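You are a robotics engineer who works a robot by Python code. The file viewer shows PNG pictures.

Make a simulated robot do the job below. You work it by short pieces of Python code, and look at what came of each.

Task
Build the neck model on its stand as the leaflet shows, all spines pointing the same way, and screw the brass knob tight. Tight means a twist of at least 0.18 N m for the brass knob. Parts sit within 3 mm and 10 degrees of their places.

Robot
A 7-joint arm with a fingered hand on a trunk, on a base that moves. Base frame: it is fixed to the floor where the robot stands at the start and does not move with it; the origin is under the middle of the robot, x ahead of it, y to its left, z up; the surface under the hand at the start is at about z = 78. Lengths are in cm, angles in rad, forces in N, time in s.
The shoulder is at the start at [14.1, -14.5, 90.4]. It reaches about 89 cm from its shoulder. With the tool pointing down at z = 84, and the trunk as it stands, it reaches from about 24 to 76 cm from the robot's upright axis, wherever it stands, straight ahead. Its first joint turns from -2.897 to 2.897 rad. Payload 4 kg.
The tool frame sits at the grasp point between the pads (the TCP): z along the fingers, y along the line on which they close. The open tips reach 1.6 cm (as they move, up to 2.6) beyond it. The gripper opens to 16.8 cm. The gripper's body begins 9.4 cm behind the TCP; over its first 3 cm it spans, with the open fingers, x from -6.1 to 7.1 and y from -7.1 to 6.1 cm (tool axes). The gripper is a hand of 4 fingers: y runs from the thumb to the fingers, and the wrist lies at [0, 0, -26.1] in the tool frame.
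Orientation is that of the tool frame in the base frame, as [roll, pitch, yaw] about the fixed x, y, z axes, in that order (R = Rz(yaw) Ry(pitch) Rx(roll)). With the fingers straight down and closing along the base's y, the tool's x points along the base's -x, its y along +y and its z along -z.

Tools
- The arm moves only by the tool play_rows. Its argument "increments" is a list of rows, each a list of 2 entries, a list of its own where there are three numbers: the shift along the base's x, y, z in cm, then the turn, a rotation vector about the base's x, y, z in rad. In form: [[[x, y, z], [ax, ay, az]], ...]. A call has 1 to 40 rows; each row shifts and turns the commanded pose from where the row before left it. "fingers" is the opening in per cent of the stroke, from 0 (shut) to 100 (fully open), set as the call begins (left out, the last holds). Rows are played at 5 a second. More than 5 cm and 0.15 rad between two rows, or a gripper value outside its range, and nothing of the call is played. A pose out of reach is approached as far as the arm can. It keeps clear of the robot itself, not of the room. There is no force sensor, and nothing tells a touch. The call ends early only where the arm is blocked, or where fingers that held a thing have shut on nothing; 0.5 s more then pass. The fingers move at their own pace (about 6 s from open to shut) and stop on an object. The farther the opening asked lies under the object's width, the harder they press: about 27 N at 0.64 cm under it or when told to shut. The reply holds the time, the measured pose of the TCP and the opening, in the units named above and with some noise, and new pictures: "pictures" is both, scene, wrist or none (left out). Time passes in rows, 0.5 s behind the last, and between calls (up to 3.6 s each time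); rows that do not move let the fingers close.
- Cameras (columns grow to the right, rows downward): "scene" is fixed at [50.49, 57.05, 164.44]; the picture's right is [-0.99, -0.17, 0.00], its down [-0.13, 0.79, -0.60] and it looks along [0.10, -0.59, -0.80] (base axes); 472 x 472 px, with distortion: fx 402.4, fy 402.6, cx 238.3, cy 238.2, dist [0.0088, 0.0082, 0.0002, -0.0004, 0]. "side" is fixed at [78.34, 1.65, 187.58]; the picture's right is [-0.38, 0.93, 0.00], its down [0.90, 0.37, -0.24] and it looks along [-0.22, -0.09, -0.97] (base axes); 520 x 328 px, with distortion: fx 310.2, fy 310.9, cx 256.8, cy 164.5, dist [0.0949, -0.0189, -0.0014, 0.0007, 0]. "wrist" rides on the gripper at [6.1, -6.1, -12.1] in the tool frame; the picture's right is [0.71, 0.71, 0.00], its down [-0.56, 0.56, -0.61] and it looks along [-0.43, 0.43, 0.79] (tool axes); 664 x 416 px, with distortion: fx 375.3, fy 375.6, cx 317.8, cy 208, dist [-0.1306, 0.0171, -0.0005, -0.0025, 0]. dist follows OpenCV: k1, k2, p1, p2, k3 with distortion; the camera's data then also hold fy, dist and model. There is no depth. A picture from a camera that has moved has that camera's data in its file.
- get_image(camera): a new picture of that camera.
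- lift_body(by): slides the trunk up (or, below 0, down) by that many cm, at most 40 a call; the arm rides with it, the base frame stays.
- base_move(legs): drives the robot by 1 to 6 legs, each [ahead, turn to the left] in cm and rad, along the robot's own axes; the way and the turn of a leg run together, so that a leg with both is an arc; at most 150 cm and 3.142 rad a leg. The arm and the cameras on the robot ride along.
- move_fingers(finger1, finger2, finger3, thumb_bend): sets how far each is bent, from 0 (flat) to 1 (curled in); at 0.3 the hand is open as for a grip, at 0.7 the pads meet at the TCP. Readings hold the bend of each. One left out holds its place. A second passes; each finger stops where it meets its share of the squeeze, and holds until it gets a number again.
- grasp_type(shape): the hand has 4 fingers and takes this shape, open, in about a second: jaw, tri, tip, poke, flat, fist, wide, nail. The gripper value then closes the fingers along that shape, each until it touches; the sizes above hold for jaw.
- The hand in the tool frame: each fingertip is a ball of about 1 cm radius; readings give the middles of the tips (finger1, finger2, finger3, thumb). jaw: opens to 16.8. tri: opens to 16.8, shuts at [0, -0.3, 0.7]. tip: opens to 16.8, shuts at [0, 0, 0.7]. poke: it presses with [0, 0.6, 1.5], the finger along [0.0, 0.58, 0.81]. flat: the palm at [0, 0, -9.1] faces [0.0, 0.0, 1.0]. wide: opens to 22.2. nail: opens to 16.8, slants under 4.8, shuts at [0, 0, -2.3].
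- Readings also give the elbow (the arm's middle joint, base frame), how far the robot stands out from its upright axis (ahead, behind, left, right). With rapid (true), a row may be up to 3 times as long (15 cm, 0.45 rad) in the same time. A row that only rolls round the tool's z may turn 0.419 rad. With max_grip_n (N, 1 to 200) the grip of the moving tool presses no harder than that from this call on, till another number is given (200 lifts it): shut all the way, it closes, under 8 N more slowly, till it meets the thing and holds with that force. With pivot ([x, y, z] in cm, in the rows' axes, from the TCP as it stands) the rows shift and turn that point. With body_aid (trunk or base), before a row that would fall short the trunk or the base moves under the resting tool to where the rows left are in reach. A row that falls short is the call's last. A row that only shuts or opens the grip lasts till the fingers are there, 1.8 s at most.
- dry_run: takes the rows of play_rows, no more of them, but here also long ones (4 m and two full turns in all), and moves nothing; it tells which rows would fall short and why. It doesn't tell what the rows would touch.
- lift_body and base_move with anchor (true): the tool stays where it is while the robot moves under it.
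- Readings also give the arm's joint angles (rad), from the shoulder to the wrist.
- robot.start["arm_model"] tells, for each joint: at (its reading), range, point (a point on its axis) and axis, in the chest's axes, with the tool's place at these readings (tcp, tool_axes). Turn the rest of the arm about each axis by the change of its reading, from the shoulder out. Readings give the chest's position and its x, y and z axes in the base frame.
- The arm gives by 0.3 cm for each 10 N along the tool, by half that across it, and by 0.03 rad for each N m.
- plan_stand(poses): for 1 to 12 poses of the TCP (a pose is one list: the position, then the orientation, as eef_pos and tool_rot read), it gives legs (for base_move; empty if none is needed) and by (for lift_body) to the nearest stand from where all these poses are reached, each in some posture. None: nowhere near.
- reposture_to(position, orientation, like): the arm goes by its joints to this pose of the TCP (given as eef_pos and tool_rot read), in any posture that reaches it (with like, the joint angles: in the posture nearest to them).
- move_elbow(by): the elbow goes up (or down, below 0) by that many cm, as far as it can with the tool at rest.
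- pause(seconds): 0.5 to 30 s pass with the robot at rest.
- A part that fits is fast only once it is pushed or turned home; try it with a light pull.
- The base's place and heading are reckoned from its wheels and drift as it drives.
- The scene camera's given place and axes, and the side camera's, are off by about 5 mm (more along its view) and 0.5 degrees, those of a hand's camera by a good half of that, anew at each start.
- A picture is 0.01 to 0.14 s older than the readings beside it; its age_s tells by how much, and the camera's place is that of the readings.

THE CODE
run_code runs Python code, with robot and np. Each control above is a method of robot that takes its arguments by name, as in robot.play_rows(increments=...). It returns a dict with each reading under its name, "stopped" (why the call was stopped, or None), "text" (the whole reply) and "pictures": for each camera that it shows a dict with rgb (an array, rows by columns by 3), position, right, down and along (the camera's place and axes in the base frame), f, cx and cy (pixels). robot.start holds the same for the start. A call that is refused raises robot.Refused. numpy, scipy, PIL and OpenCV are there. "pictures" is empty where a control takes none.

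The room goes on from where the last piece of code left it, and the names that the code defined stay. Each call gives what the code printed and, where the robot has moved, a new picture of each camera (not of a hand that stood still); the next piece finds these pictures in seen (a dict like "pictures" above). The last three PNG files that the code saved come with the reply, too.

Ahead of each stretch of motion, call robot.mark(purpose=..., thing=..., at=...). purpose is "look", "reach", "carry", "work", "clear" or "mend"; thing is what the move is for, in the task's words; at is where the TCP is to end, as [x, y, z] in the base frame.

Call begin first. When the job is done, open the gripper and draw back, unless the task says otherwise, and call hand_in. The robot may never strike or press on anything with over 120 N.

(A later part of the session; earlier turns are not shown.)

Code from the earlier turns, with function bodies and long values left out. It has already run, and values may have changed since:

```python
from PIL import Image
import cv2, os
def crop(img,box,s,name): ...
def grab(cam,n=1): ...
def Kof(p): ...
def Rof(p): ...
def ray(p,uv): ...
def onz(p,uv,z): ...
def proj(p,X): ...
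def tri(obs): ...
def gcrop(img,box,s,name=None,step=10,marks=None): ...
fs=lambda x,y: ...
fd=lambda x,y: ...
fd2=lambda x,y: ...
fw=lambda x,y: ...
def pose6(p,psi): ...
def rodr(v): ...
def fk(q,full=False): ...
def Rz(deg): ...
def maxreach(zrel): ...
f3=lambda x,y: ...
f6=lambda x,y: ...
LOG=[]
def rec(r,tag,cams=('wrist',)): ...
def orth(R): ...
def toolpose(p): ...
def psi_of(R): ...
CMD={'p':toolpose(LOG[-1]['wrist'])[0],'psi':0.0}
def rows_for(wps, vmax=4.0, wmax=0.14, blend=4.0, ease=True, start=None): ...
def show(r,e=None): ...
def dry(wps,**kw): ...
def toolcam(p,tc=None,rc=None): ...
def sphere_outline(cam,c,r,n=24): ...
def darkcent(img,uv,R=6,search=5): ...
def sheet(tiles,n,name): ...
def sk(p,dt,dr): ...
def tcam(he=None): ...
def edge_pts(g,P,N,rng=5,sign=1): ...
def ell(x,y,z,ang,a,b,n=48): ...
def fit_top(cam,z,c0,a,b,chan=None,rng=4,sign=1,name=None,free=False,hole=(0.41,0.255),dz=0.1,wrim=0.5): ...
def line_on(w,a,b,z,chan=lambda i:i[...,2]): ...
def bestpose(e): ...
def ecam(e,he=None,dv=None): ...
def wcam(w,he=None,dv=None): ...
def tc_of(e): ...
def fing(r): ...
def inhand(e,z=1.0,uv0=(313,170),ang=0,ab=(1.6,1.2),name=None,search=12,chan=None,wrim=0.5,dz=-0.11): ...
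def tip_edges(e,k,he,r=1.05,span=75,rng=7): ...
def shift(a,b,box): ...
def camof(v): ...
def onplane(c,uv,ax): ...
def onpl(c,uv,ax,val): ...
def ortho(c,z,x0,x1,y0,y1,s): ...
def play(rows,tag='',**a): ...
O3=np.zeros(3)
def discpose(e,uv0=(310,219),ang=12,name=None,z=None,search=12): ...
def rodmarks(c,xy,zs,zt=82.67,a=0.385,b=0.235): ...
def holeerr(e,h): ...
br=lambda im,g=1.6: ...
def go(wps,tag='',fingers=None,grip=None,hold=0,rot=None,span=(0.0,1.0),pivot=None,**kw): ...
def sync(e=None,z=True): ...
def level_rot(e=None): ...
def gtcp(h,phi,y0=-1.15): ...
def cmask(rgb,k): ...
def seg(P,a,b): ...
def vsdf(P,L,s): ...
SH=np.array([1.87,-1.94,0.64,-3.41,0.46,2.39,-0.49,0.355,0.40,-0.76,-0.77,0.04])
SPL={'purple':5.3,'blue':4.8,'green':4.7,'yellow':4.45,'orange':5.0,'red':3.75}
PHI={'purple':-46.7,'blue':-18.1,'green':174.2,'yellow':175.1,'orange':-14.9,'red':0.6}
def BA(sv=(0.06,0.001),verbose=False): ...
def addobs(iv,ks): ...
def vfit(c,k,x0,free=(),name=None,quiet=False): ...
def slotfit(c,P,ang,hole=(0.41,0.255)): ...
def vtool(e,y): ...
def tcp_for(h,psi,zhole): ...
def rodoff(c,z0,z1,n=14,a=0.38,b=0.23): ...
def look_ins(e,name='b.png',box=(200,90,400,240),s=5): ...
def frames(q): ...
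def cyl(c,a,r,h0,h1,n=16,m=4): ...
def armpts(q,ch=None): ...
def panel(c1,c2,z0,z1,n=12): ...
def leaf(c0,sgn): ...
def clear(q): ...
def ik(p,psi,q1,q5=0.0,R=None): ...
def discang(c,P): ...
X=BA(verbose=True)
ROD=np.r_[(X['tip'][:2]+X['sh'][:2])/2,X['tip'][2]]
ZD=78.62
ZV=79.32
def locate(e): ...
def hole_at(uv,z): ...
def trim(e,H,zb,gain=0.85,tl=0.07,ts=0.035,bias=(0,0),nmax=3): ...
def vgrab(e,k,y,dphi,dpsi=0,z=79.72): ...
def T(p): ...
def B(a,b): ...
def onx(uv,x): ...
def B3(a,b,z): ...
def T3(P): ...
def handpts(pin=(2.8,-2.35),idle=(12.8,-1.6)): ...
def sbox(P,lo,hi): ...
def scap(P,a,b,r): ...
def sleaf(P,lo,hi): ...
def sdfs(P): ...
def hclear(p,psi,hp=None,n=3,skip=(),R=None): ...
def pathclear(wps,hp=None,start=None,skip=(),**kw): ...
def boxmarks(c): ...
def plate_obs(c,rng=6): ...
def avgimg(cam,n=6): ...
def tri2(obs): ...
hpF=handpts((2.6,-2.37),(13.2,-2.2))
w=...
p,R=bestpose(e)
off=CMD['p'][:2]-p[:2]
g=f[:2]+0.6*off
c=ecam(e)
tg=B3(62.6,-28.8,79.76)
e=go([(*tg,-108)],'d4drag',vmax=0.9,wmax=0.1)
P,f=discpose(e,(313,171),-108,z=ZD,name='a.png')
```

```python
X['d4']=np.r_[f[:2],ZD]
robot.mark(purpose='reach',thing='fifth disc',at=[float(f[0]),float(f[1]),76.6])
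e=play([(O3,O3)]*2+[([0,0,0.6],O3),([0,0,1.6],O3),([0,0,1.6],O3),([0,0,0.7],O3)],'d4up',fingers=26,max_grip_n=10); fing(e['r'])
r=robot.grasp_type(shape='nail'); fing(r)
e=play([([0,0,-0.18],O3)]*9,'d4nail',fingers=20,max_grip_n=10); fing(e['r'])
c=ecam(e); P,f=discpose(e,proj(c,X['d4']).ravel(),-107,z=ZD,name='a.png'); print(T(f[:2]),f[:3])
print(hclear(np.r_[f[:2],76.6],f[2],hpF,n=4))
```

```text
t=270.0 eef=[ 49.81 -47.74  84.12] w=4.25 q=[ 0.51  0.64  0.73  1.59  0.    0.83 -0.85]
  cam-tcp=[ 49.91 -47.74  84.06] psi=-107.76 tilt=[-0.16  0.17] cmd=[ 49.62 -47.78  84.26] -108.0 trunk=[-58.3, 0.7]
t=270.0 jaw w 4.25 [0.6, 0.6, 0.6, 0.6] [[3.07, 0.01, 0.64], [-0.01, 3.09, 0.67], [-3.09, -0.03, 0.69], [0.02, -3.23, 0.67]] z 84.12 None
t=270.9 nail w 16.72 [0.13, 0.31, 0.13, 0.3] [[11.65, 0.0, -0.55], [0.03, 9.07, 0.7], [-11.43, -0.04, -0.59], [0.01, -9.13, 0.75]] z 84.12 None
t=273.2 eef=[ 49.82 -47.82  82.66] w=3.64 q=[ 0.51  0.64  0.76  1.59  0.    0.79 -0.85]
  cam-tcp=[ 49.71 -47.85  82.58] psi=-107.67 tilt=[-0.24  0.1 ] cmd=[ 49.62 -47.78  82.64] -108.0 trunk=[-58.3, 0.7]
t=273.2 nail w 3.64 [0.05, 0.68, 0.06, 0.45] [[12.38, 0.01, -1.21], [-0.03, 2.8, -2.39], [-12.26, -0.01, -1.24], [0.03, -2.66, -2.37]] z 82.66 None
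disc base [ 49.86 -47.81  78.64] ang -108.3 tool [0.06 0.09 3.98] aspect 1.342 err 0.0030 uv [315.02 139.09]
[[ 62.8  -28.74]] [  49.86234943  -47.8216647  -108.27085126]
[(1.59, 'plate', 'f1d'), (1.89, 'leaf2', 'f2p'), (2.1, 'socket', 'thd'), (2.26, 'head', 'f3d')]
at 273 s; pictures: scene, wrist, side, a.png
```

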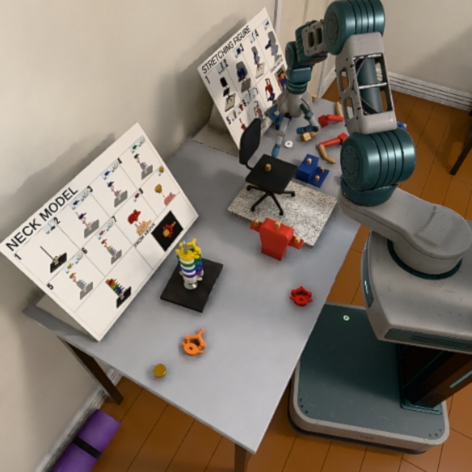

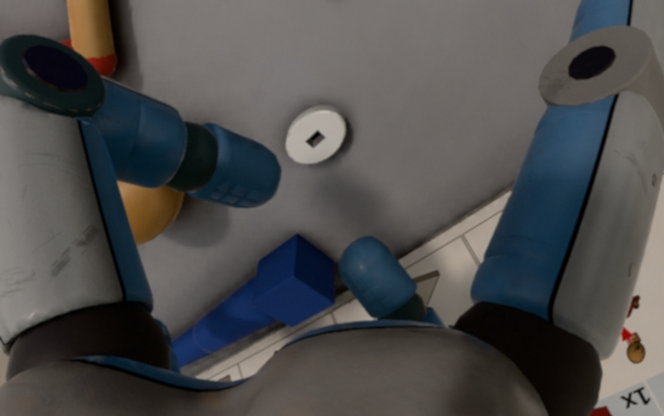

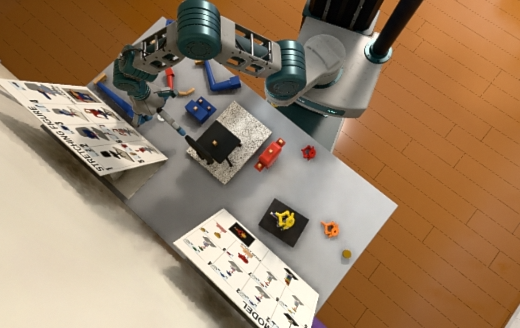

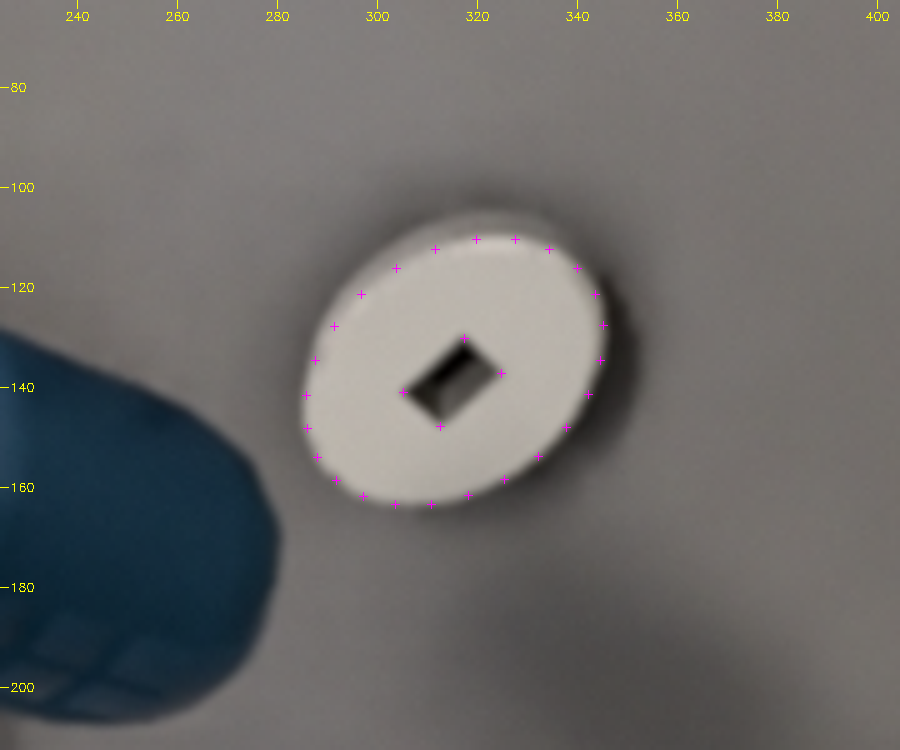

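```python
r=robot.move_fingers(finger1=0,finger3=0); fing(r)
e=go([(CMD['p'][0]+0.04,CMD['p'][1],77.4,CMD['psi'])],'d4down2',vmax=1.8,grip=3); fing(e['r'])
P,f=discpose(e,(311,206),-108,z=ZD)
p,R=bestpose(e); h=hole_at(proj(ecam(e),P).ravel(),p[2]-78.7); print(h); d=R@np.r_[h[:2]*0.8,0]
e=play([([d[0],d[1],-0.4],O3),([0,0,-0.4],O3),([0,0,-0.35],O3),(O3,O3)],'d4touch'); fing(e['r'])
P,f=discpose(e,(311,220),-108,z=ZD); h=hole_at(proj(ecam(e),P).ravel(),-2.08); print(h)
if abs(h[0])<0.1 and abs(h[1])<0.2 and bestpose(e)[0][2]<76.74:
    e=play([([0,0,-0.25],O3)]*2+[(O3,O3)]*3,'d4grip',fingers=0,max_grip_n=3); fing(e['r'])
    P,f=discpose(e,(311,222),-108,z=ZD,name='a.png')
```

```text
t=274.2 fingers w 11.38 [0.01, 0.72, 0.0, 0.45] [[12.61, 0.02, -1.5], [0.01, 2.34, -2.62], [-12.53, -0.04, -1.46], [-0.01, -2.44, -2.44]] z 82.66 None
t=275.5 eef=[ 49.82 -47.86  77.56] w=11.39 q=[ 0.52  0.62  0.89  1.57  0.    0.68 -0.84]
  cam-tcp=[ 49.89 -47.98  77.26] psi=-107.70 tilt=[-0.09  0.22] cmd=[ 49.66 -47.78  77.4 ] -108.0 trunk=[-58.3, 0.7]
t=275.5 fingers w 11.39 [0.0, 0.72, 0.0, 0.45] [[12.61, 0.02, -1.5], [0.01, 2.34, -2.62], [-12.53, -0.04, -1.46], [-0.01, -2.44, -2.44]] z 77.56 None
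disc base [ 49.8  -47.79  78.7 ] ang -107.1 tool [ 0.13 -0.08 -1.29] aspect 1.353 err 0.0024 uv [312.32 203.41]
[ 0.13166989 -0.08514392 -1.29450399]
t=276.5 eef=[ 49.8  -47.86  76.98] w=11.53 q=[ 0.52  0.62  0.91  1.57  0.    0.67 -0.84]
  cam-tcp=[ 49.89 -47.86  76.98] psi=-107.59 tilt=[ 0.04 -0.13] cmd=[ 49.63 -47.66  76.25] -108.0 trunk=[-58.3, 0.7]
t=276.5 fingers w 11.53 [0.0, 0.72, 0.0, 0.45] [[12.83, -0.04, -1.76], [0.01, 2.34, -2.62], [-12.76, 0.02, -1.59], [-0.01, -2.44, -2.44]] z 76.98 None
disc base [ 49.83 -47.8   78.64] ang -106.8 tool [ 0.08 -0.05 -1.7 ] aspect 1.343 err 0.0022 uv [312.   211.81]
[ 0.30057313 -0.25639201 -2.08      ]
at 277 s; pictures: scene, wrist, side
```

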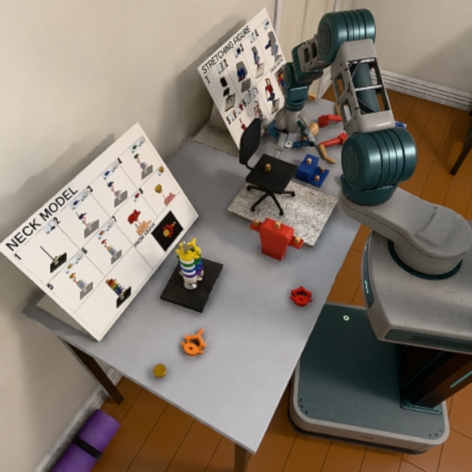

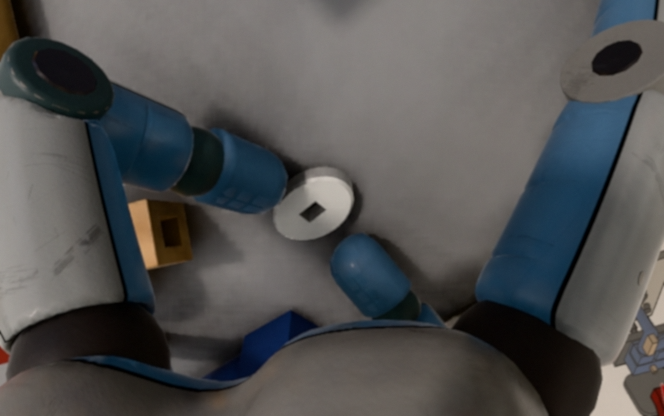

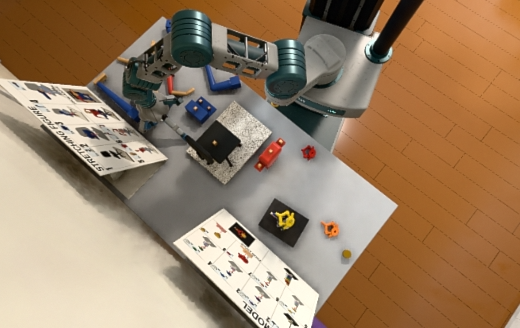

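```python
r=robot.move_fingers(finger1=0,finger3=0); e=rec(r,'flat'); fing(r); show(r,e)
P,f=discpose(e,(311,220),-108,z=ZD); h=hole_at(proj(ecam(e),P).ravel(),-2.08); print(h)
```

```text
t=277.4 fingers w 11.59 [0.0, 0.72, 0.0, 0.45] [[12.83, -0.04, -1.76], [0.01, 2.34, -2.62], [-12.76, 0.02, -1.59], [-0.01, -2.44, -2.44]] z 76.97 None
t=277.4 eef=[ 49.8  -47.88  76.97] w=11.59 q=[ 0.52  0.63  0.9   1.57 -0.    0.66 -0.84]
  cam-tcp=[ 49.78 -47.86  76.92] psi=-107.77 tilt=[ 0.25 -0.08] cmd=[ 49.63 -47.66  76.25] -108.0 trunk=[-58.3, 0.7]
disc base [ 49.79 -47.78  78.65] ang -107.3 tool [ 0.11 -0.05 -1.73] aspect 1.341 err 0.0021 uv [312.34 211.75]
[ 0.31084603 -0.25004673 -2.08      ]
at 277 s; pictures: scene, wrist, side
```

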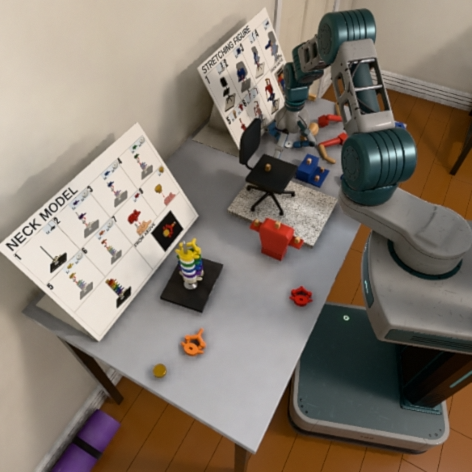

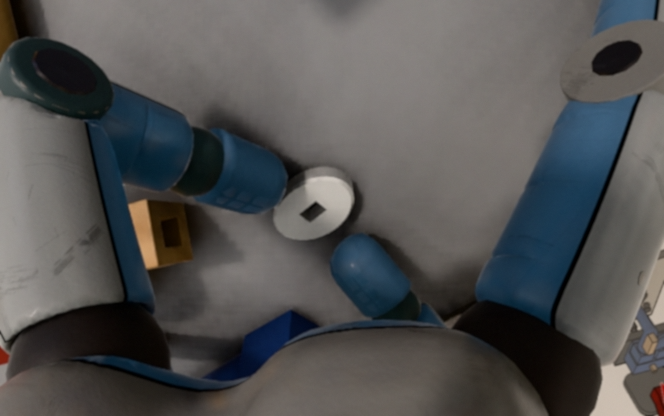

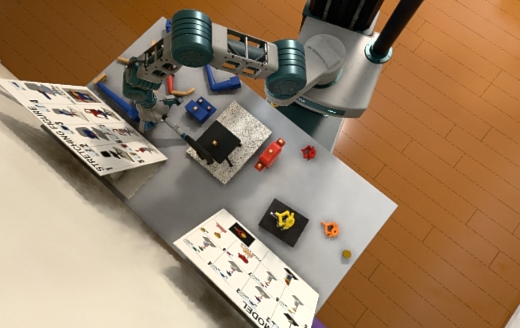

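```python
robot.mark(purpose='mend',thing='fifth disc',at=[float(X['d4'][0]),float(X['d4'][1]),77.8])
e=play([([0,0,0.8],O3),([0,0,0.75],O3),(O3,O3),(O3,O3)],'d4ease',fingers=22,max_grip_n=10); fing(e['r'])
r=robot.move_fingers(finger1=0,finger3=0); e=rec(r,'flat'); fing(r)
P,f=discpose(e,(311,200),-108,z=ZD)
```

```text
t=278.7 eef=[ 49.88 -47.75  77.67] w=3.69 q=[ 0.52  0.63  0.88  1.59  0.    0.68 -0.84]
  cam-tcp=[ 49.92 -47.72  77.71] psi=-107.65 tilt=[ 0.02 -0.  ] cmd=[ 49.63 -47.66  77.8 ] -108.0 trunk=[-58.3, 0.7]
t=278.7 nail w 3.69 [0.04, 0.69, 0.03, 0.45] [[12.5, -0.02, -1.3], [-0.07, 2.73, -2.39], [-12.54, 0.0, -1.29], [-0.05, -2.83, -2.45]] z 77.67 None
t=279.8 fingers w 11.82 [0.0, 0.68, 0.0, 0.45] [[13.01, -0.05, -1.89], [-0.07, 2.73, -2.39], [-12.97, 0.04, -1.81], [-0.05, -2.83, -2.45]] z 77.67 None
disc base [ 49.87 -47.74  78.67] ang -107.2 tool [-0.03  0.   -0.99] aspect 1.353 err 0.0030 uv [311.14 202.12]
at 280 s; pictures: scene, wrist, side
```

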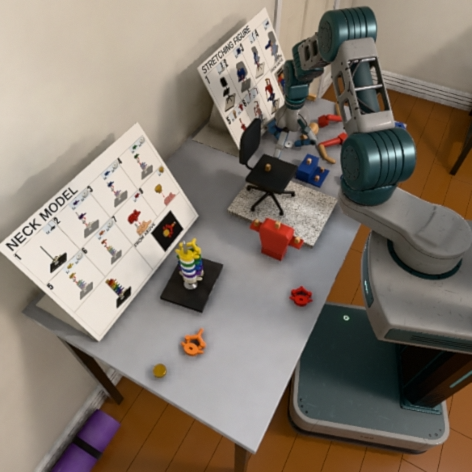

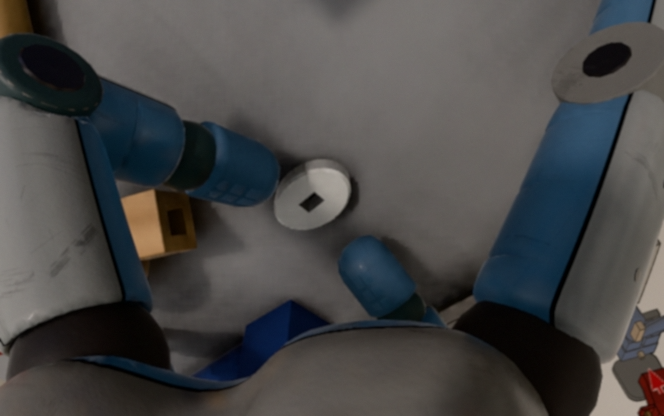

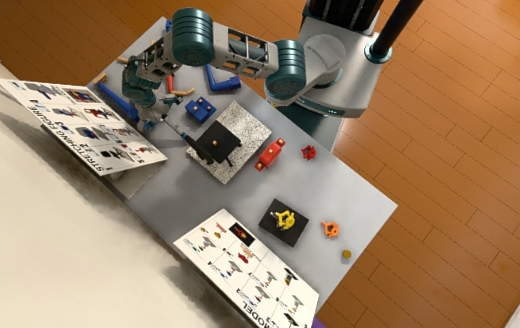

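```python
robot.mark(purpose='reach',thing='fifth disc',at=[float(X['d4'][0]),float(X['d4'][1]),76.6])
e=play([([0,0,-0.31],O3)]*5+[(O3,O3)],'d4touch2',max_grip_n=3); fing(e['r'])
P,f=discpose(e,(311,220),-108,z=ZD); h=hole_at(proj(ecam(e),P).ravel(),-2.06); print(h)
if abs(h[0])<0.11 and abs(h[1])<0.2 and bestpose(e)[0][2]<76.74:
    e=play([([0,0,-0.25],O3)]*2+[(O3,O3)]*3,'d4grip',fingers=0,max_grip_n=3); fing(e['r'])
    P,f=discpose(e,(311,222),-108,z=ZD,name='a.png')
```

```text
t=281.1 eef=[ 49.8  -47.98  76.71] w=12.0 q=[ 0.52  0.62  0.91  1.57  0.    0.66 -0.84]
  cam-tcp=[ 49.87 -47.78  76.62] psi=-107.71 tilt=[ 0.05 -0.08] cmd=[ 49.63 -47.66  76.25] -108.0 trunk=[-58.3, 0.7]
t=281.1 fingers w 12.0 [0.0, 0.68, 0.0, 0.45] [[13.25, 0.04, -2.13], [-0.07, 2.73, -2.39], [-13.16, 0.03, -2.15], [-0.05, -2.83, -2.45]] z 76.71 None
disc base [ 49.83 -47.82  78.64] ang -106.9 tool [ 0.03 -0.02 -2.04] aspect 1.334 err 0.0023 uv [311.47 219.15]
[ 0.04577132 -0.03141453 -2.06      ]
t=282.4 eef=[ 49.79 -47.94  76.61] w=2.1 q=[ 0.52  0.62  0.91  1.57  0.    0.65 -0.84]
  cam-tcp=[ 49.76 -47.86  76.55] psi=-107.71 tilt=[ 0.22 -0.43] cmd=[ 49.63 -47.66  75.75] -108.0 trunk=[-58.3, 0.7]
t=282.4 nail w 2.1 [0.0, 0.73, 0.0, 0.5] [[13.21, -0.02, -2.17], [0.03, 1.87, -2.4], [-13.13, 0.07, -2.03], [0.0, -2.02, -2.47]] z 76.61 None
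disc base [ 49.88 -47.78  78.64] ang -107.0 tool [ 0.15  0.03 -2.09] aspect 1.356 err 0.0026 uv [314.83 218.99]
at 282 s; pictures: scene, wrist, side, a.png
```

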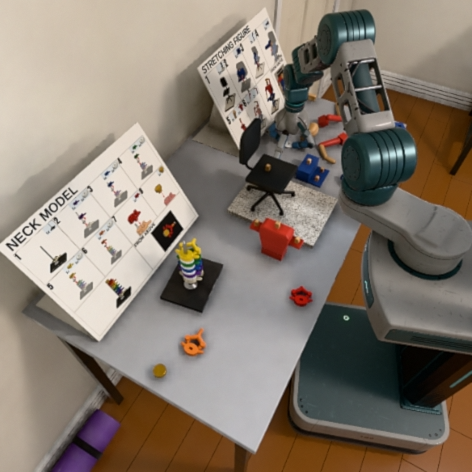

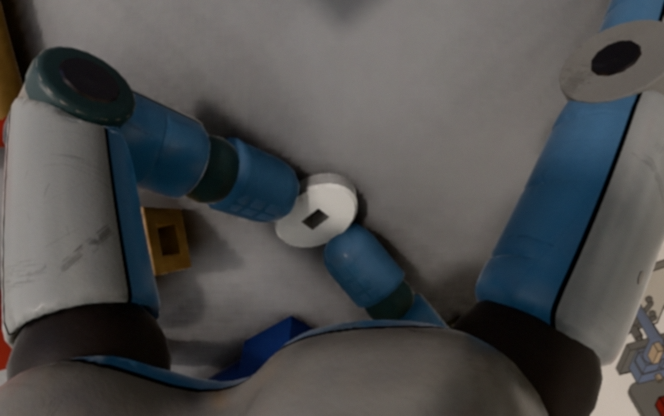

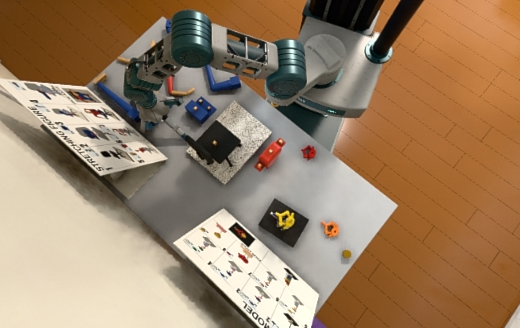

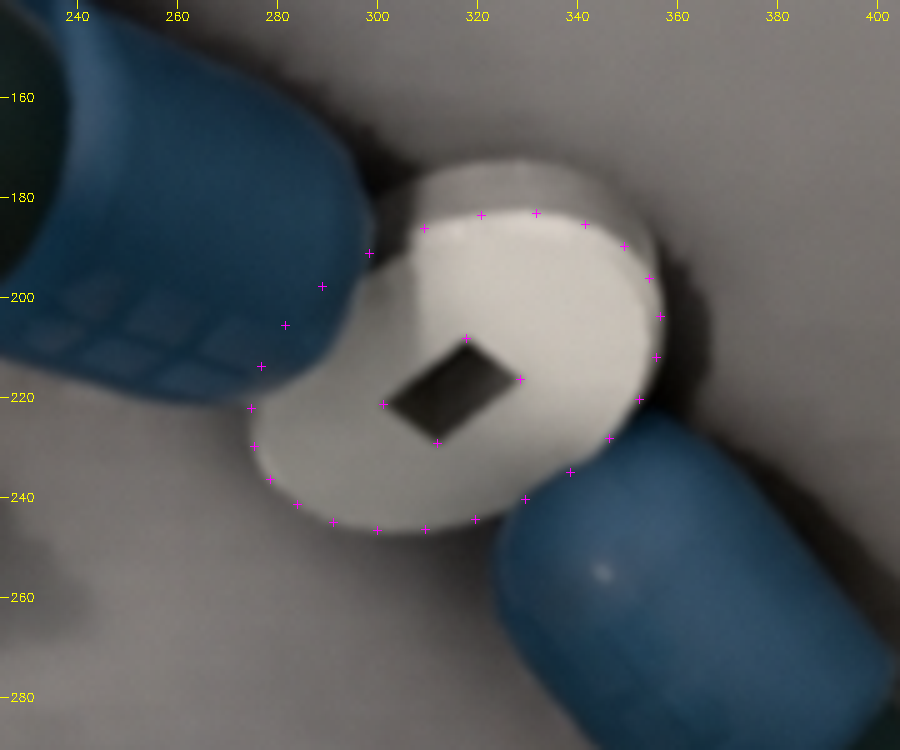

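```python
robot.mark(purpose='carry',thing='fifth disc',at=[float(ROD[0]),float(ROD[1]),91.6])
e=play([([0,0,0.2],O3)]*9,'d4lift'); fing(e['r']); p,R=bestpose(e)
P,f=discpose(e,(314,219),-107,z=p[2]+2.05,name='a.png')
```

```text
t=284.6 eef=[ 49.86 -47.75  77.74] w=2.03 q=[ 0.52  0.63  0.88  1.58 -0.    0.68 -0.84]
  cam-tcp=[ 49.91 -47.77  77.59] psi=-107.67 tilt=[ 0.   -0.03] cmd=[ 49.63 -47.66  77.55] -108.0 trunk=[-58.3, 0.7]
t=284.6 nail w 2.03 [0.06, 0.73, 0.07, 0.5] [[12.2, 0.05, -1.11], [0.03, 1.87, -2.4], [-12.1, 0.03, -1.1], [0.05, -2.01, -2.29]] z 77.74 None
disc base [ 49.9  -47.62  79.68] ang -108.2 tool [ 0.16  0.01 -2.03] aspect 1.351 err 0.0026 uv [314.62 217.45]
at 285 s; pictures: scene, wrist, side, a.png
```

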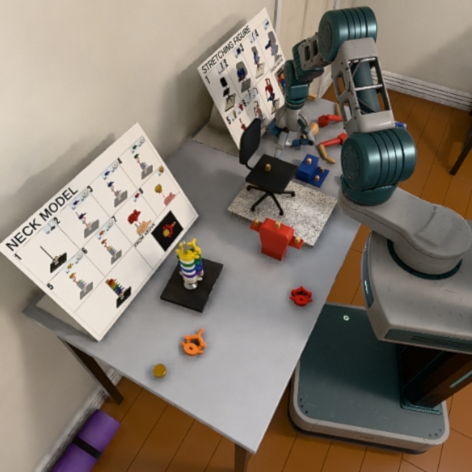

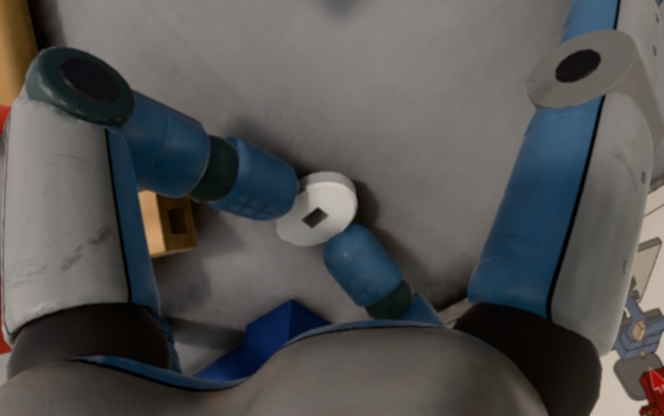

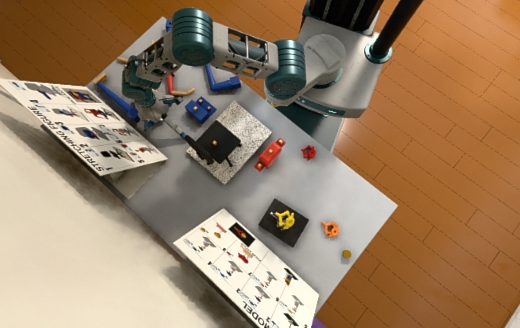

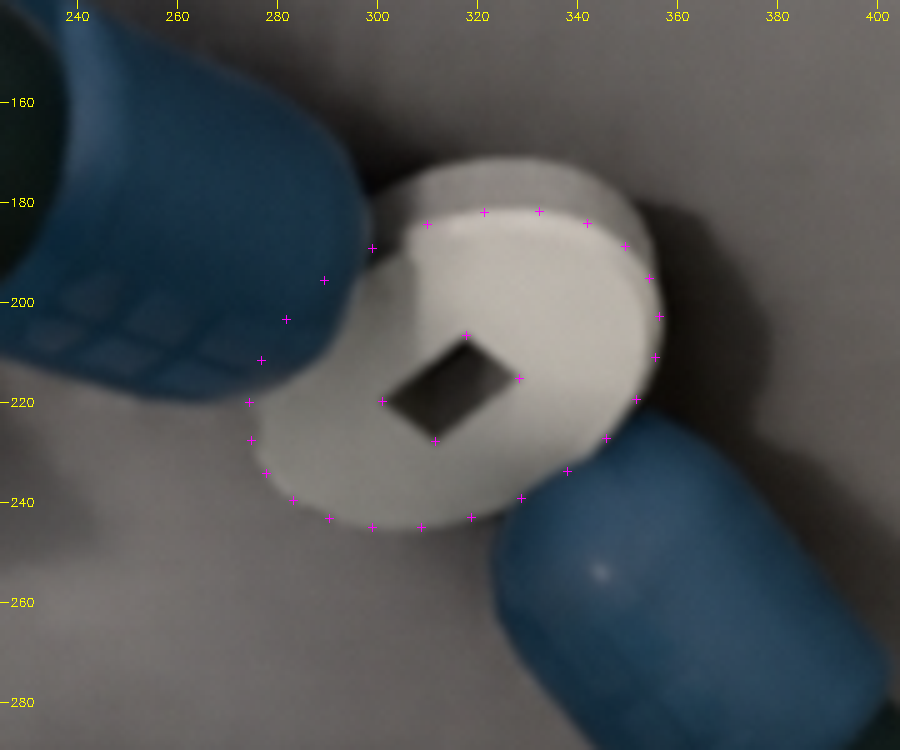

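```python
e2=dict(e); e2.pop('bp',None); e2['wrist']=robot.get_image(camera='wrist')['pictures']['wrist']
P2,f2=discpose(e2,(314,218),-107,z=p[2]+2.05); uv2=proj(ecam(e2),P2).ravel()
if np.linalg.norm(uv2-[314.62,217.45])<0.5:
    HOLE=hole_at(uv2,-2.04); psi=-190.0; t=tcp_for(HOLE,psi,ROD[2]+3.3)+[-0.12,-0.18,0]
    w=[(*B3(62.8,-28.5,86),-108),(*B3(63,-24,105.3),-122),(*B3(63,20,105.3),psi+5),(t[0],t[1],101,psi),(*t,psi)]
    pathclear(w,handpts((2,-2.35),(11.3,-0.3)),vmax=2.8,blend=6)
    e=go(w,'d4hover',vmax=2.8,blend=6); fing(e['r']); p,R=bestpose(e)
    P,f=discpose(e,(314,218),-10.4,z=p[2]+2.04); HOLE=hole_at(proj(ecam(e),P).ravel(),-2.04); print(HOLE)
    H=holeerr(e,HOLE); look_ins(e,box=(220,120,420,270))
```

```text
disc base [ 49.9  -47.62  79.68] ang -108.3 tool [ 0.16  0.01 -2.03] aspect 1.349 err 0.0023 uv [314.6  217.45]
33 rows [(1.47, 'head', 'f3d', 0), (2.51, 'socket', 'thd', 0), (2.79, 'back', 'f1d', 11), (2.82, 'rod', 'thd', 32), (2.83, 'legblock', 'f3d', 1)]
t=291.6 eef=[68.81  8.64 97.72] w=2.03 q=[-0.59  0.61  0.26  1.8   0.    1.08  1.72]
  cam-tcp=[68.91  8.77 97.67] psi=170.35 tilt=[0.01 0.01] cmd=[68.78  8.81 97.77] -190.0 trunk=[-58.3, 0.7]
t=291.6 nail w 2.03 [0.16, 0.73, 0.16, 0.5] [[11.16, -0.04, -0.21], [0.03, 1.87, -2.4], [-11.09, 0.02, -0.37], [0.05, -2.01, -2.29]] z 97.72 None
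disc base [69.04  8.67 99.81] ang -9.1 tool [ 0.2  -0.03 -2.09] aspect 1.346 err 0.0021 uv [314.56 217.37]
[ 0.1658309  -0.00057263 -2.04      ]
hole [69.014  8.768 99.759] err long -0.012 short -0.201 dv [0.008 0.122] {2: 15, 3: 14}
at 292 s; pictures: scene, wrist, side, b.png
```

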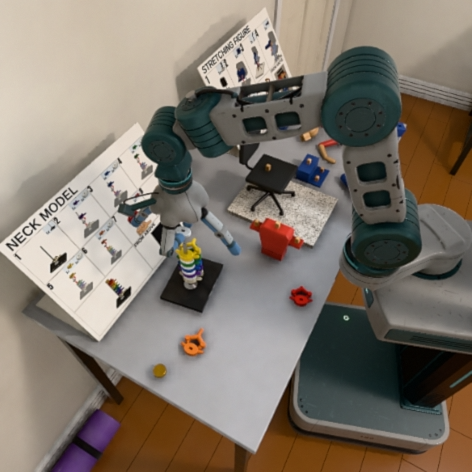

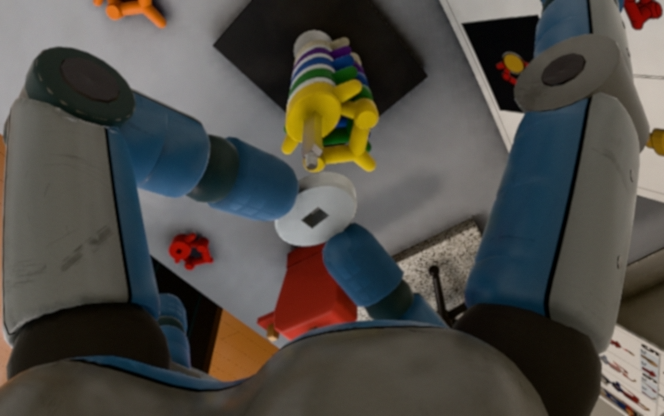

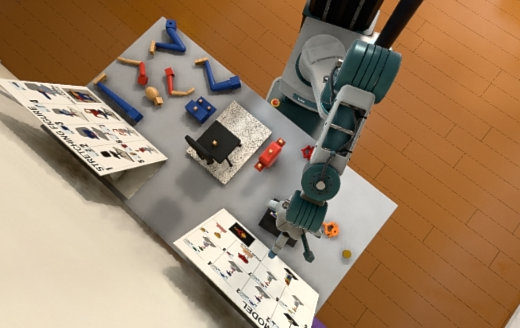

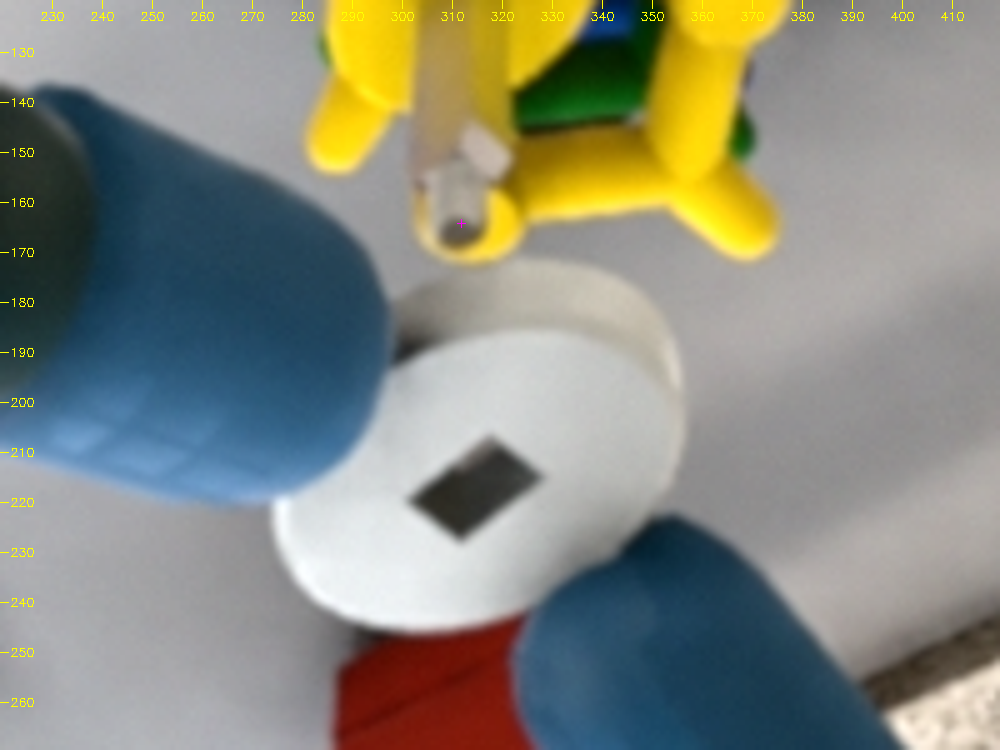

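```python
c_=-0.65*(H-ROD)
e=play([([c_[0],c_[1],-0.8],[0,0,-0.012]),([0,0,-0.75],O3),([0,0,-0.4],O3)],'d4near'); H=holeerr(e,HOLE)
e,H,ok=trim(e,H,0.8,ts=0.045,tl=0.08,gain=0.65); print(ok)
if ok:
    n=int(round((H[2]-96.4)/0.22)); e=play([([0,0,-0.22],O3)]*n,'d4stud'); fing(e['r']); H=holeerr(e,HOLE)
look_ins(e,box=(240,150,390,270),s=6)
```

```text
t=292.5 eef=[68.91  8.56 95.8 ] w=2.03 q=[-0.6   0.62  0.3   1.82 -0.    1.02  1.74]
  cam-tcp=[68.96  8.63 95.83] psi=169.38 tilt=[-0.05 -0.06] cmd=[68.81  8.94 95.82] -190.7 trunk=[-58.3, 0.7]
hole [69.15   8.722 97.866] err long 0.131 short -0.221 dv [0.05  0.132] {2: 15, 3: 14}
t=293.0 eef=[68.94  8.89 95.65] w=2.03 q=[-0.6   0.62  0.3   1.83 -0.    1.01  1.74]
  cam-tcp=[69.05  9.03 95.58] psi=169.42 tilt=[-0.05 -0.05] cmd=[68.75  9.1  95.61] -190.7 trunk=[-58.3, 0.7]
hole [69.116  8.946 97.656] err long 0.057 short -0.007 dv [-0.017  0.063] {2: 16, 3: 14}
True
t=294.4 eef=[68.74  8.98 94.23] w=2.02 q=[-0.6   0.62  0.32  1.85 -0.    0.97  1.74]
  cam-tcp=[69.    9.02 94.38] psi=169.39 tilt=[-0.01  0.05] cmd=[68.75  9.1  94.29] -190.7 trunk=[-58.3, 0.7]
t=294.4 nail w 2.02 [0.16, 0.73, 0.16, 0.5] [[11.16, -0.04, -0.21], [0.0, 1.92, -2.25], [-11.09, 0.02, -0.37], [-0.04, -1.92, -2.42]] z 94.23 None
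hole [69.103  9.008 96.346] err long 0.033 short 0.051 dv [0.062 0.054] {2: 16, 3: 14}
at 294 s; pictures: scene, wrist, side, b.png
```

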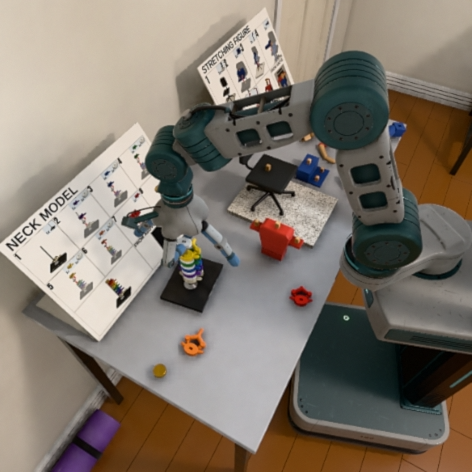

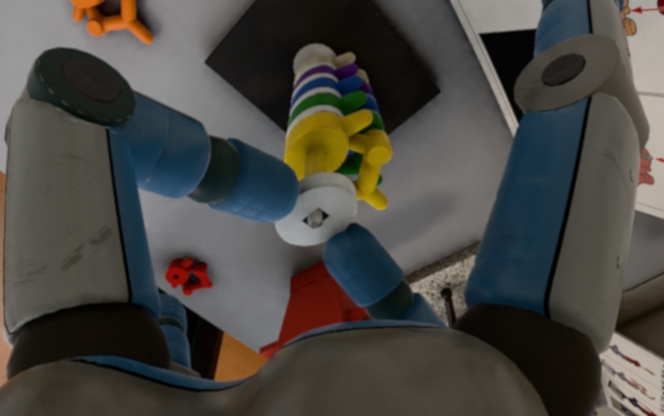

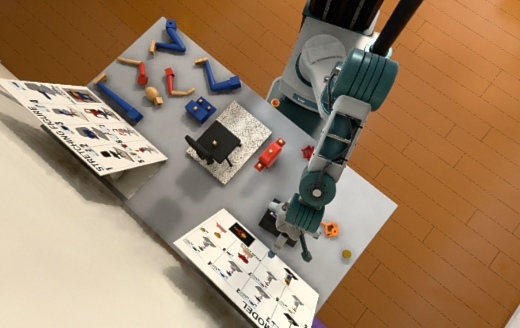

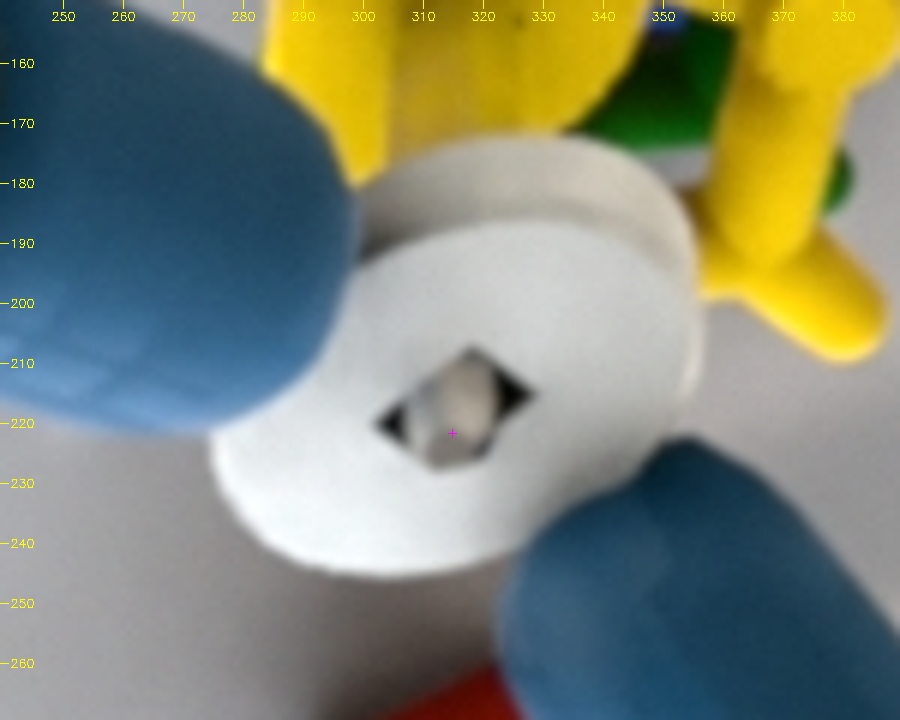

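```python
rows=[([0,0,-0.22],O3)]*4+[([0,0,-0.55],O3)]*3
e=play(rows,'d4slide'); fing(e['r']); H=holeerr(e,HOLE)
robot.mark(purpose='clear',thing='fifth disc',at=[float(CMD['p'][0]),float(CMD['p'][1]),99.7])
e=play([(O3,O3)]*2,'d4rel',fingers=27,max_grip_n=10); fing(e['r']); locate(e); look_ins(e,'a.png',box=(220,120,420,300))
def views(P,n=8,half=3.6,px=330,name='b.png',test=None):
    L=[]
    for i,x in enumerate(LOG):
        if 'wrist' not in x or i<3: continue
        c=ecam(x); d=(P-c['position'])@c['along']
        if d<5: continue
        uv=proj(c,P).ravel()
        if not(15<uv[0]<650 and 15<uv[1]<400): continue
        col=c['rgb'][int(uv[1])-5:int(uv[1])+6,int(uv[0])-5:int(uv[0])+6].reshape(-1,3).mean(0)
        if col[0]<1.6*col[2]+10: continue
        L.append((d,i,uv,c))
    L.sort(key=lambda a:a[0]); out=[]; used=[]
    for d,i,uv,c in L:
        if any(np.linalg.norm(c['position']-u)<3 for u in used): continue
        used.append(c['position']); h=half*375/d; M=np.array([[px/2/h,0,px/2-uv[0]*px/2/h],[0,px/2/h,px/2-uv[1]*px/2/h]])
        a=cv2.warpAffine(br(c['rgb'],1.3),M,(px,px),flags=cv2.INTER_CUBIC); cv2.putText(a,'%d %s'%(i,LOG[i]['tag']),(3,14),0,0.5,(255,255,255),1); out.append(a)
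        if len(out)==n: break
    while len(out)<n: out.append(np.zeros((px,px,3),np.uint8))
    Image.fromarray(np.vstack([np.hstack(out[:n//2]),np.hstack(out[n//2:])])).save(name)
views(np.r_[X['orange'][:2],ZV],half=4.6,name='b.png'); views(np.r_[X['red'][:2],ZV],half=4.6,name='c.png'); print(X['orange'],X['red'],SPL,SH)
```

```text
t=296.2 eef=[68.78  9.1  91.81] w=2.02 q=[-0.61  0.62  0.37  1.88  0.    0.9   1.74]
  cam-tcp=[68.8   9.   91.75] psi=169.35 tilt=[-0.13  0.01] cmd=[68.75  9.1  91.76] -190.7 trunk=[-58.3, 0.7]
t=296.2 nail w 2.02 [0.16, 0.73, 0.16, 0.5] [[11.16, -0.04, -0.21], [0.0, 1.92, -2.25], [-11.09, 0.02, -0.37], [-0.04, -1.92, -2.42]] z 91.81 None
hole [69.055  8.959 93.832] err long -0.006 short -0.006 dv [ 0.087 -0.023] {2: 16, 3: 14}
t=297.7 eef=[68.8   9.09 91.8 ] w=4.45 q=[-0.61  0.62  0.37  1.88 -0.    0.9   1.74]
  cam-tcp=[68.83  9.   91.73] psi=169.34 tilt=[-0.07  0.06] cmd=[68.75  9.1  91.76] -190.7 trunk=[-58.3, 0.7]
t=297.7 nail w 4.45 [0.06, 0.65, 0.05, 0.45] [[12.31, -0.01, -1.21], [0.01, 3.21, -2.31], [-12.3, -0.02, -1.22], [-0.02, -3.25, -2.16]] z 91.8 None
[65.27429375 25.08673509 79.30778847] [42.06171402  8.98408115 79.32357558] {'purple': 5.3, 'blue': 4.8, 'green': 4.7, 'yellow': 4.45, 'orange': 5.0, 'red': 3.75} [ 1.87  -1.94   0.64  -3.41   0.46   2.39  -0.49   0.355  0.4   -0.76  -0.77   0.04 ]
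at 298 s; pictures: scene, wrist, side, a.png, b.png, c.png
```

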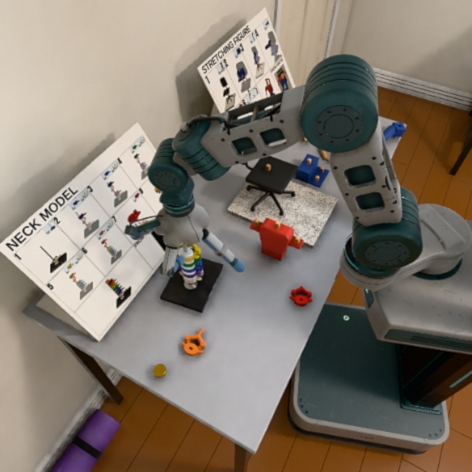

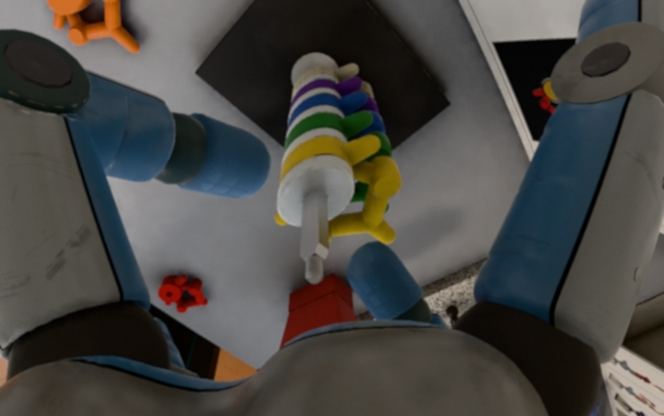

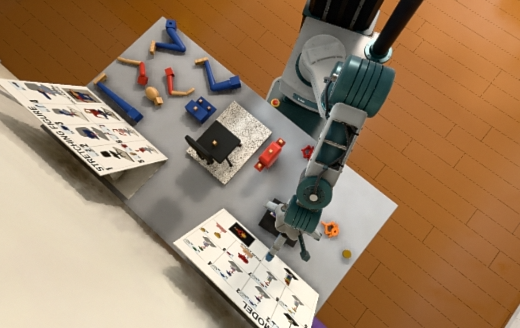

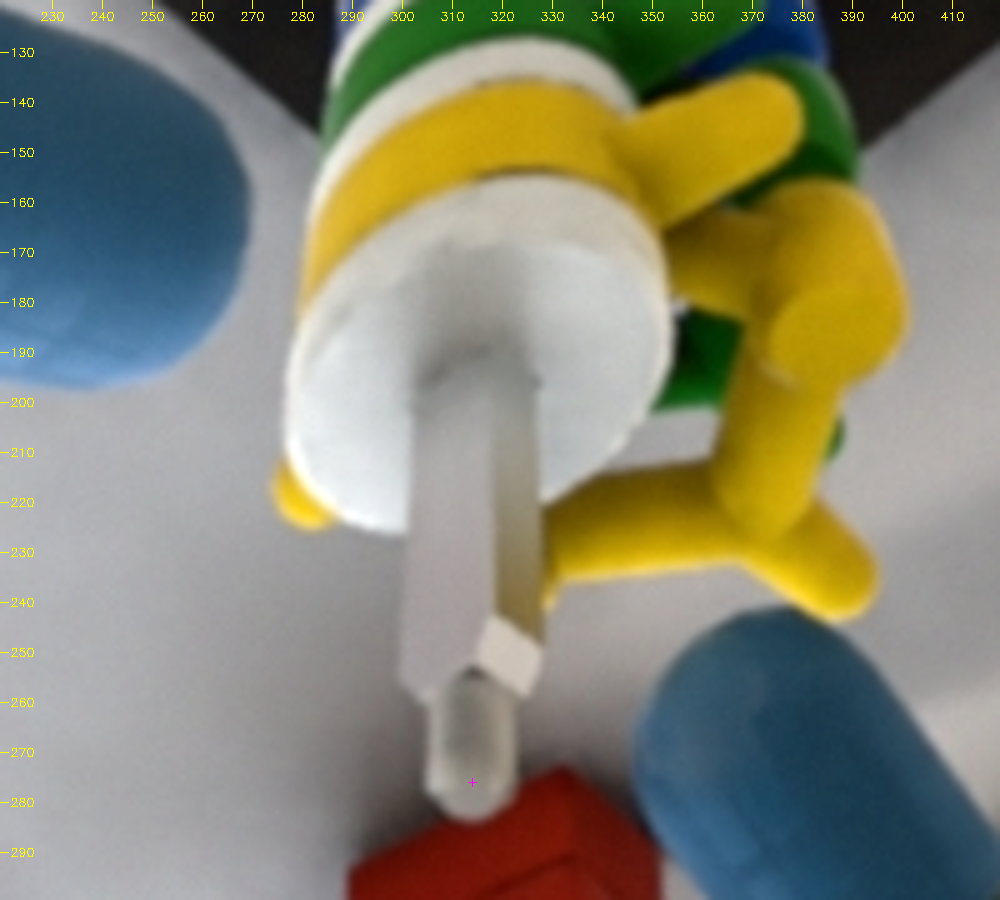

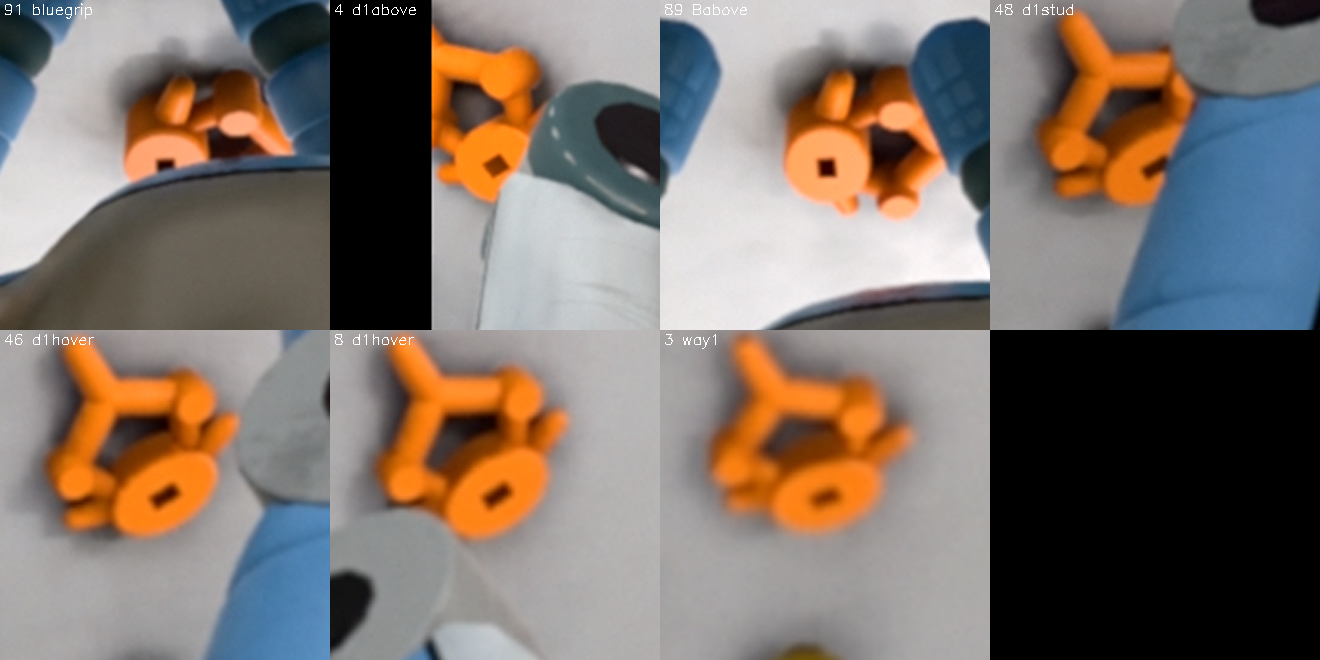

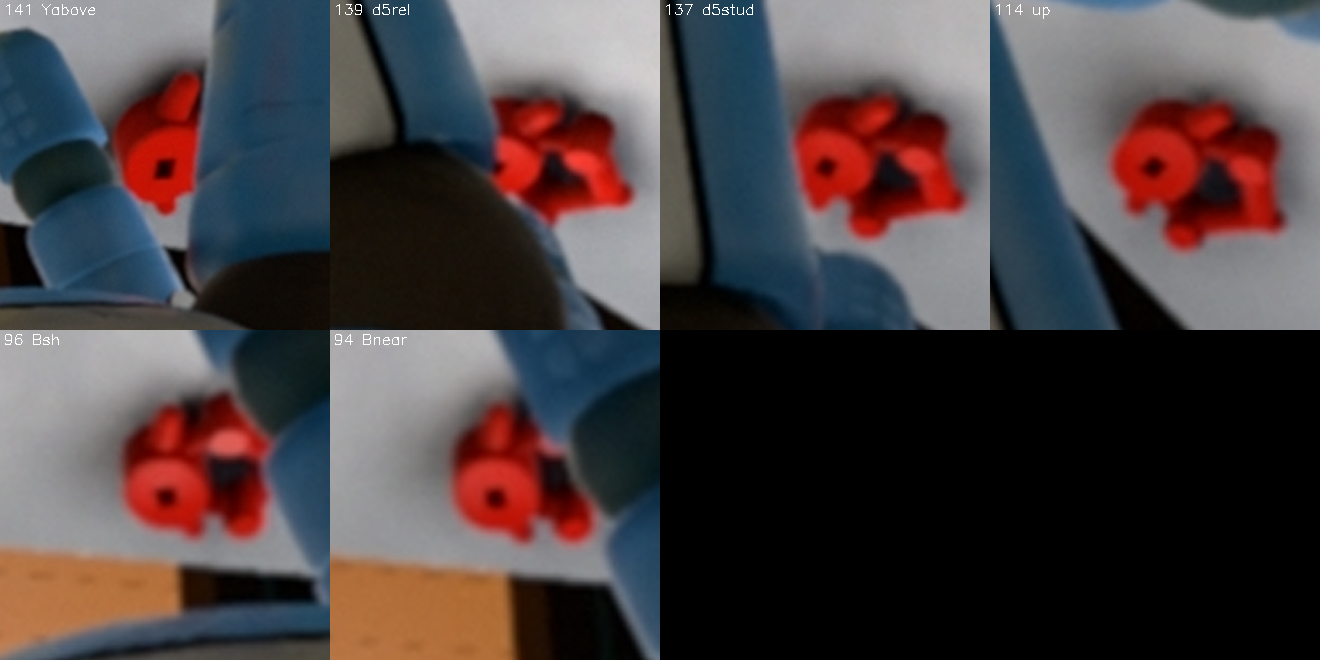

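```python
g=gtcp(X['orange'],PHI['orange'],-1.33); psi=PHI['orange']-225
st=(*CMD['p'][:2],99.7,CMD['psi']); w=[(g[0]+0.2,g[1]-.8,100.2,psi+8),(g[0],g[1],84,psi)]
txt=robot.dry_run(increments=rows_for([st]+w+[(*g,79.7,psi)],vmax=12,wmax=0.4))['text']; print(txt)
for r_ in (4,8): pathclear(w,handpts((r_,0.7),(r_,0.7)),start=st,vmax=3.2)
if 'every row is in reach' in txt:
    e=go([st],'up',vmax=3.5)
    robot.mark(purpose='reach',thing='orange vertebra',at=[float(g[0]),float(g[1]),79.7])
    r=robot.grasp_type(shape='jaw')
    e=go(w,'Oabove',fingers=36,grip=10,vmax=3.2); fing(e['r'])
    y=vfit(ecam(e),'orange',(*X['orange'][:2],ZV,PHI['orange']),name='a.png'); vtool(e,y)
```

```text
every row is in reach
fingertips at the last pose, as now bent (base frame): [[71.2, 13.0, 80.9], [62.3, 22.1, 82.0], [58.9, 34.3, 80.9], [67.8, 25.3, 81.9]]
12 rows [(2.32, 'rod', 'f2d', 1), (5.59, 'spine', 'f1p', 10), (14.95, 'leaf1', 'f1p', 0), (16.41, 'torso', 'f2d', 0), (20.61, 'back', 'f2p', 0)]
12 rows [(4.5, 'spine', 'f1p', 10), (4.7, 'rod', 'f2d', 2), (11.86, 'leaf1', 'f1d', 0), (13.87, 'torso', 'f2d', 0), (19.47, 'back', 'f2p', 0)]
t=299.1 eef=[68.86  8.97 99.8 ] w=4.45 q=[-0.58  0.59  0.24  1.76 -0.    1.14  1.75]
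  cam-tcp=[68.89  8.94 99.77] psi=169.55 tilt=[0.1  0.01] cmd=[68.75  9.1  99.7 ] -190.7 trunk=[-58.3, 0.7]
t=302.9 eef=[64.88 23.66 84.03] w=6.01 q=[-0.94  0.68  0.59  1.84  0.    0.71  2.88]
  cam-tcp=[65.25 23.57 83.98] psi=120.34 tilt=[-0.24 -0.29] cmd=[64.93 23.8  84.  ] -239.9 trunk=[-58.3, 0.7]
t=302.9 jaw w 6.01 [0.56, 0.56, 0.56, 0.56] [[3.99, -0.03, 0.7], [0.0, 3.82, 0.7], [-3.98, 0.0, 0.75], [0.01, -3.94, 0.66]] z 84.03 None
orange xyz [65.24  25.115 79.32 ] phi -15.8 tilt [0. 0.] n 154 med 0.047
  in tool [-1.256 -0.971  4.702] slot [-1.319 -0.923  4.702] ang -14.5 half [0.401 0.252] uv [280.86 136.94] phi-psi 223.9
at 303 s; pictures: scene, wrist, side, a.png
```

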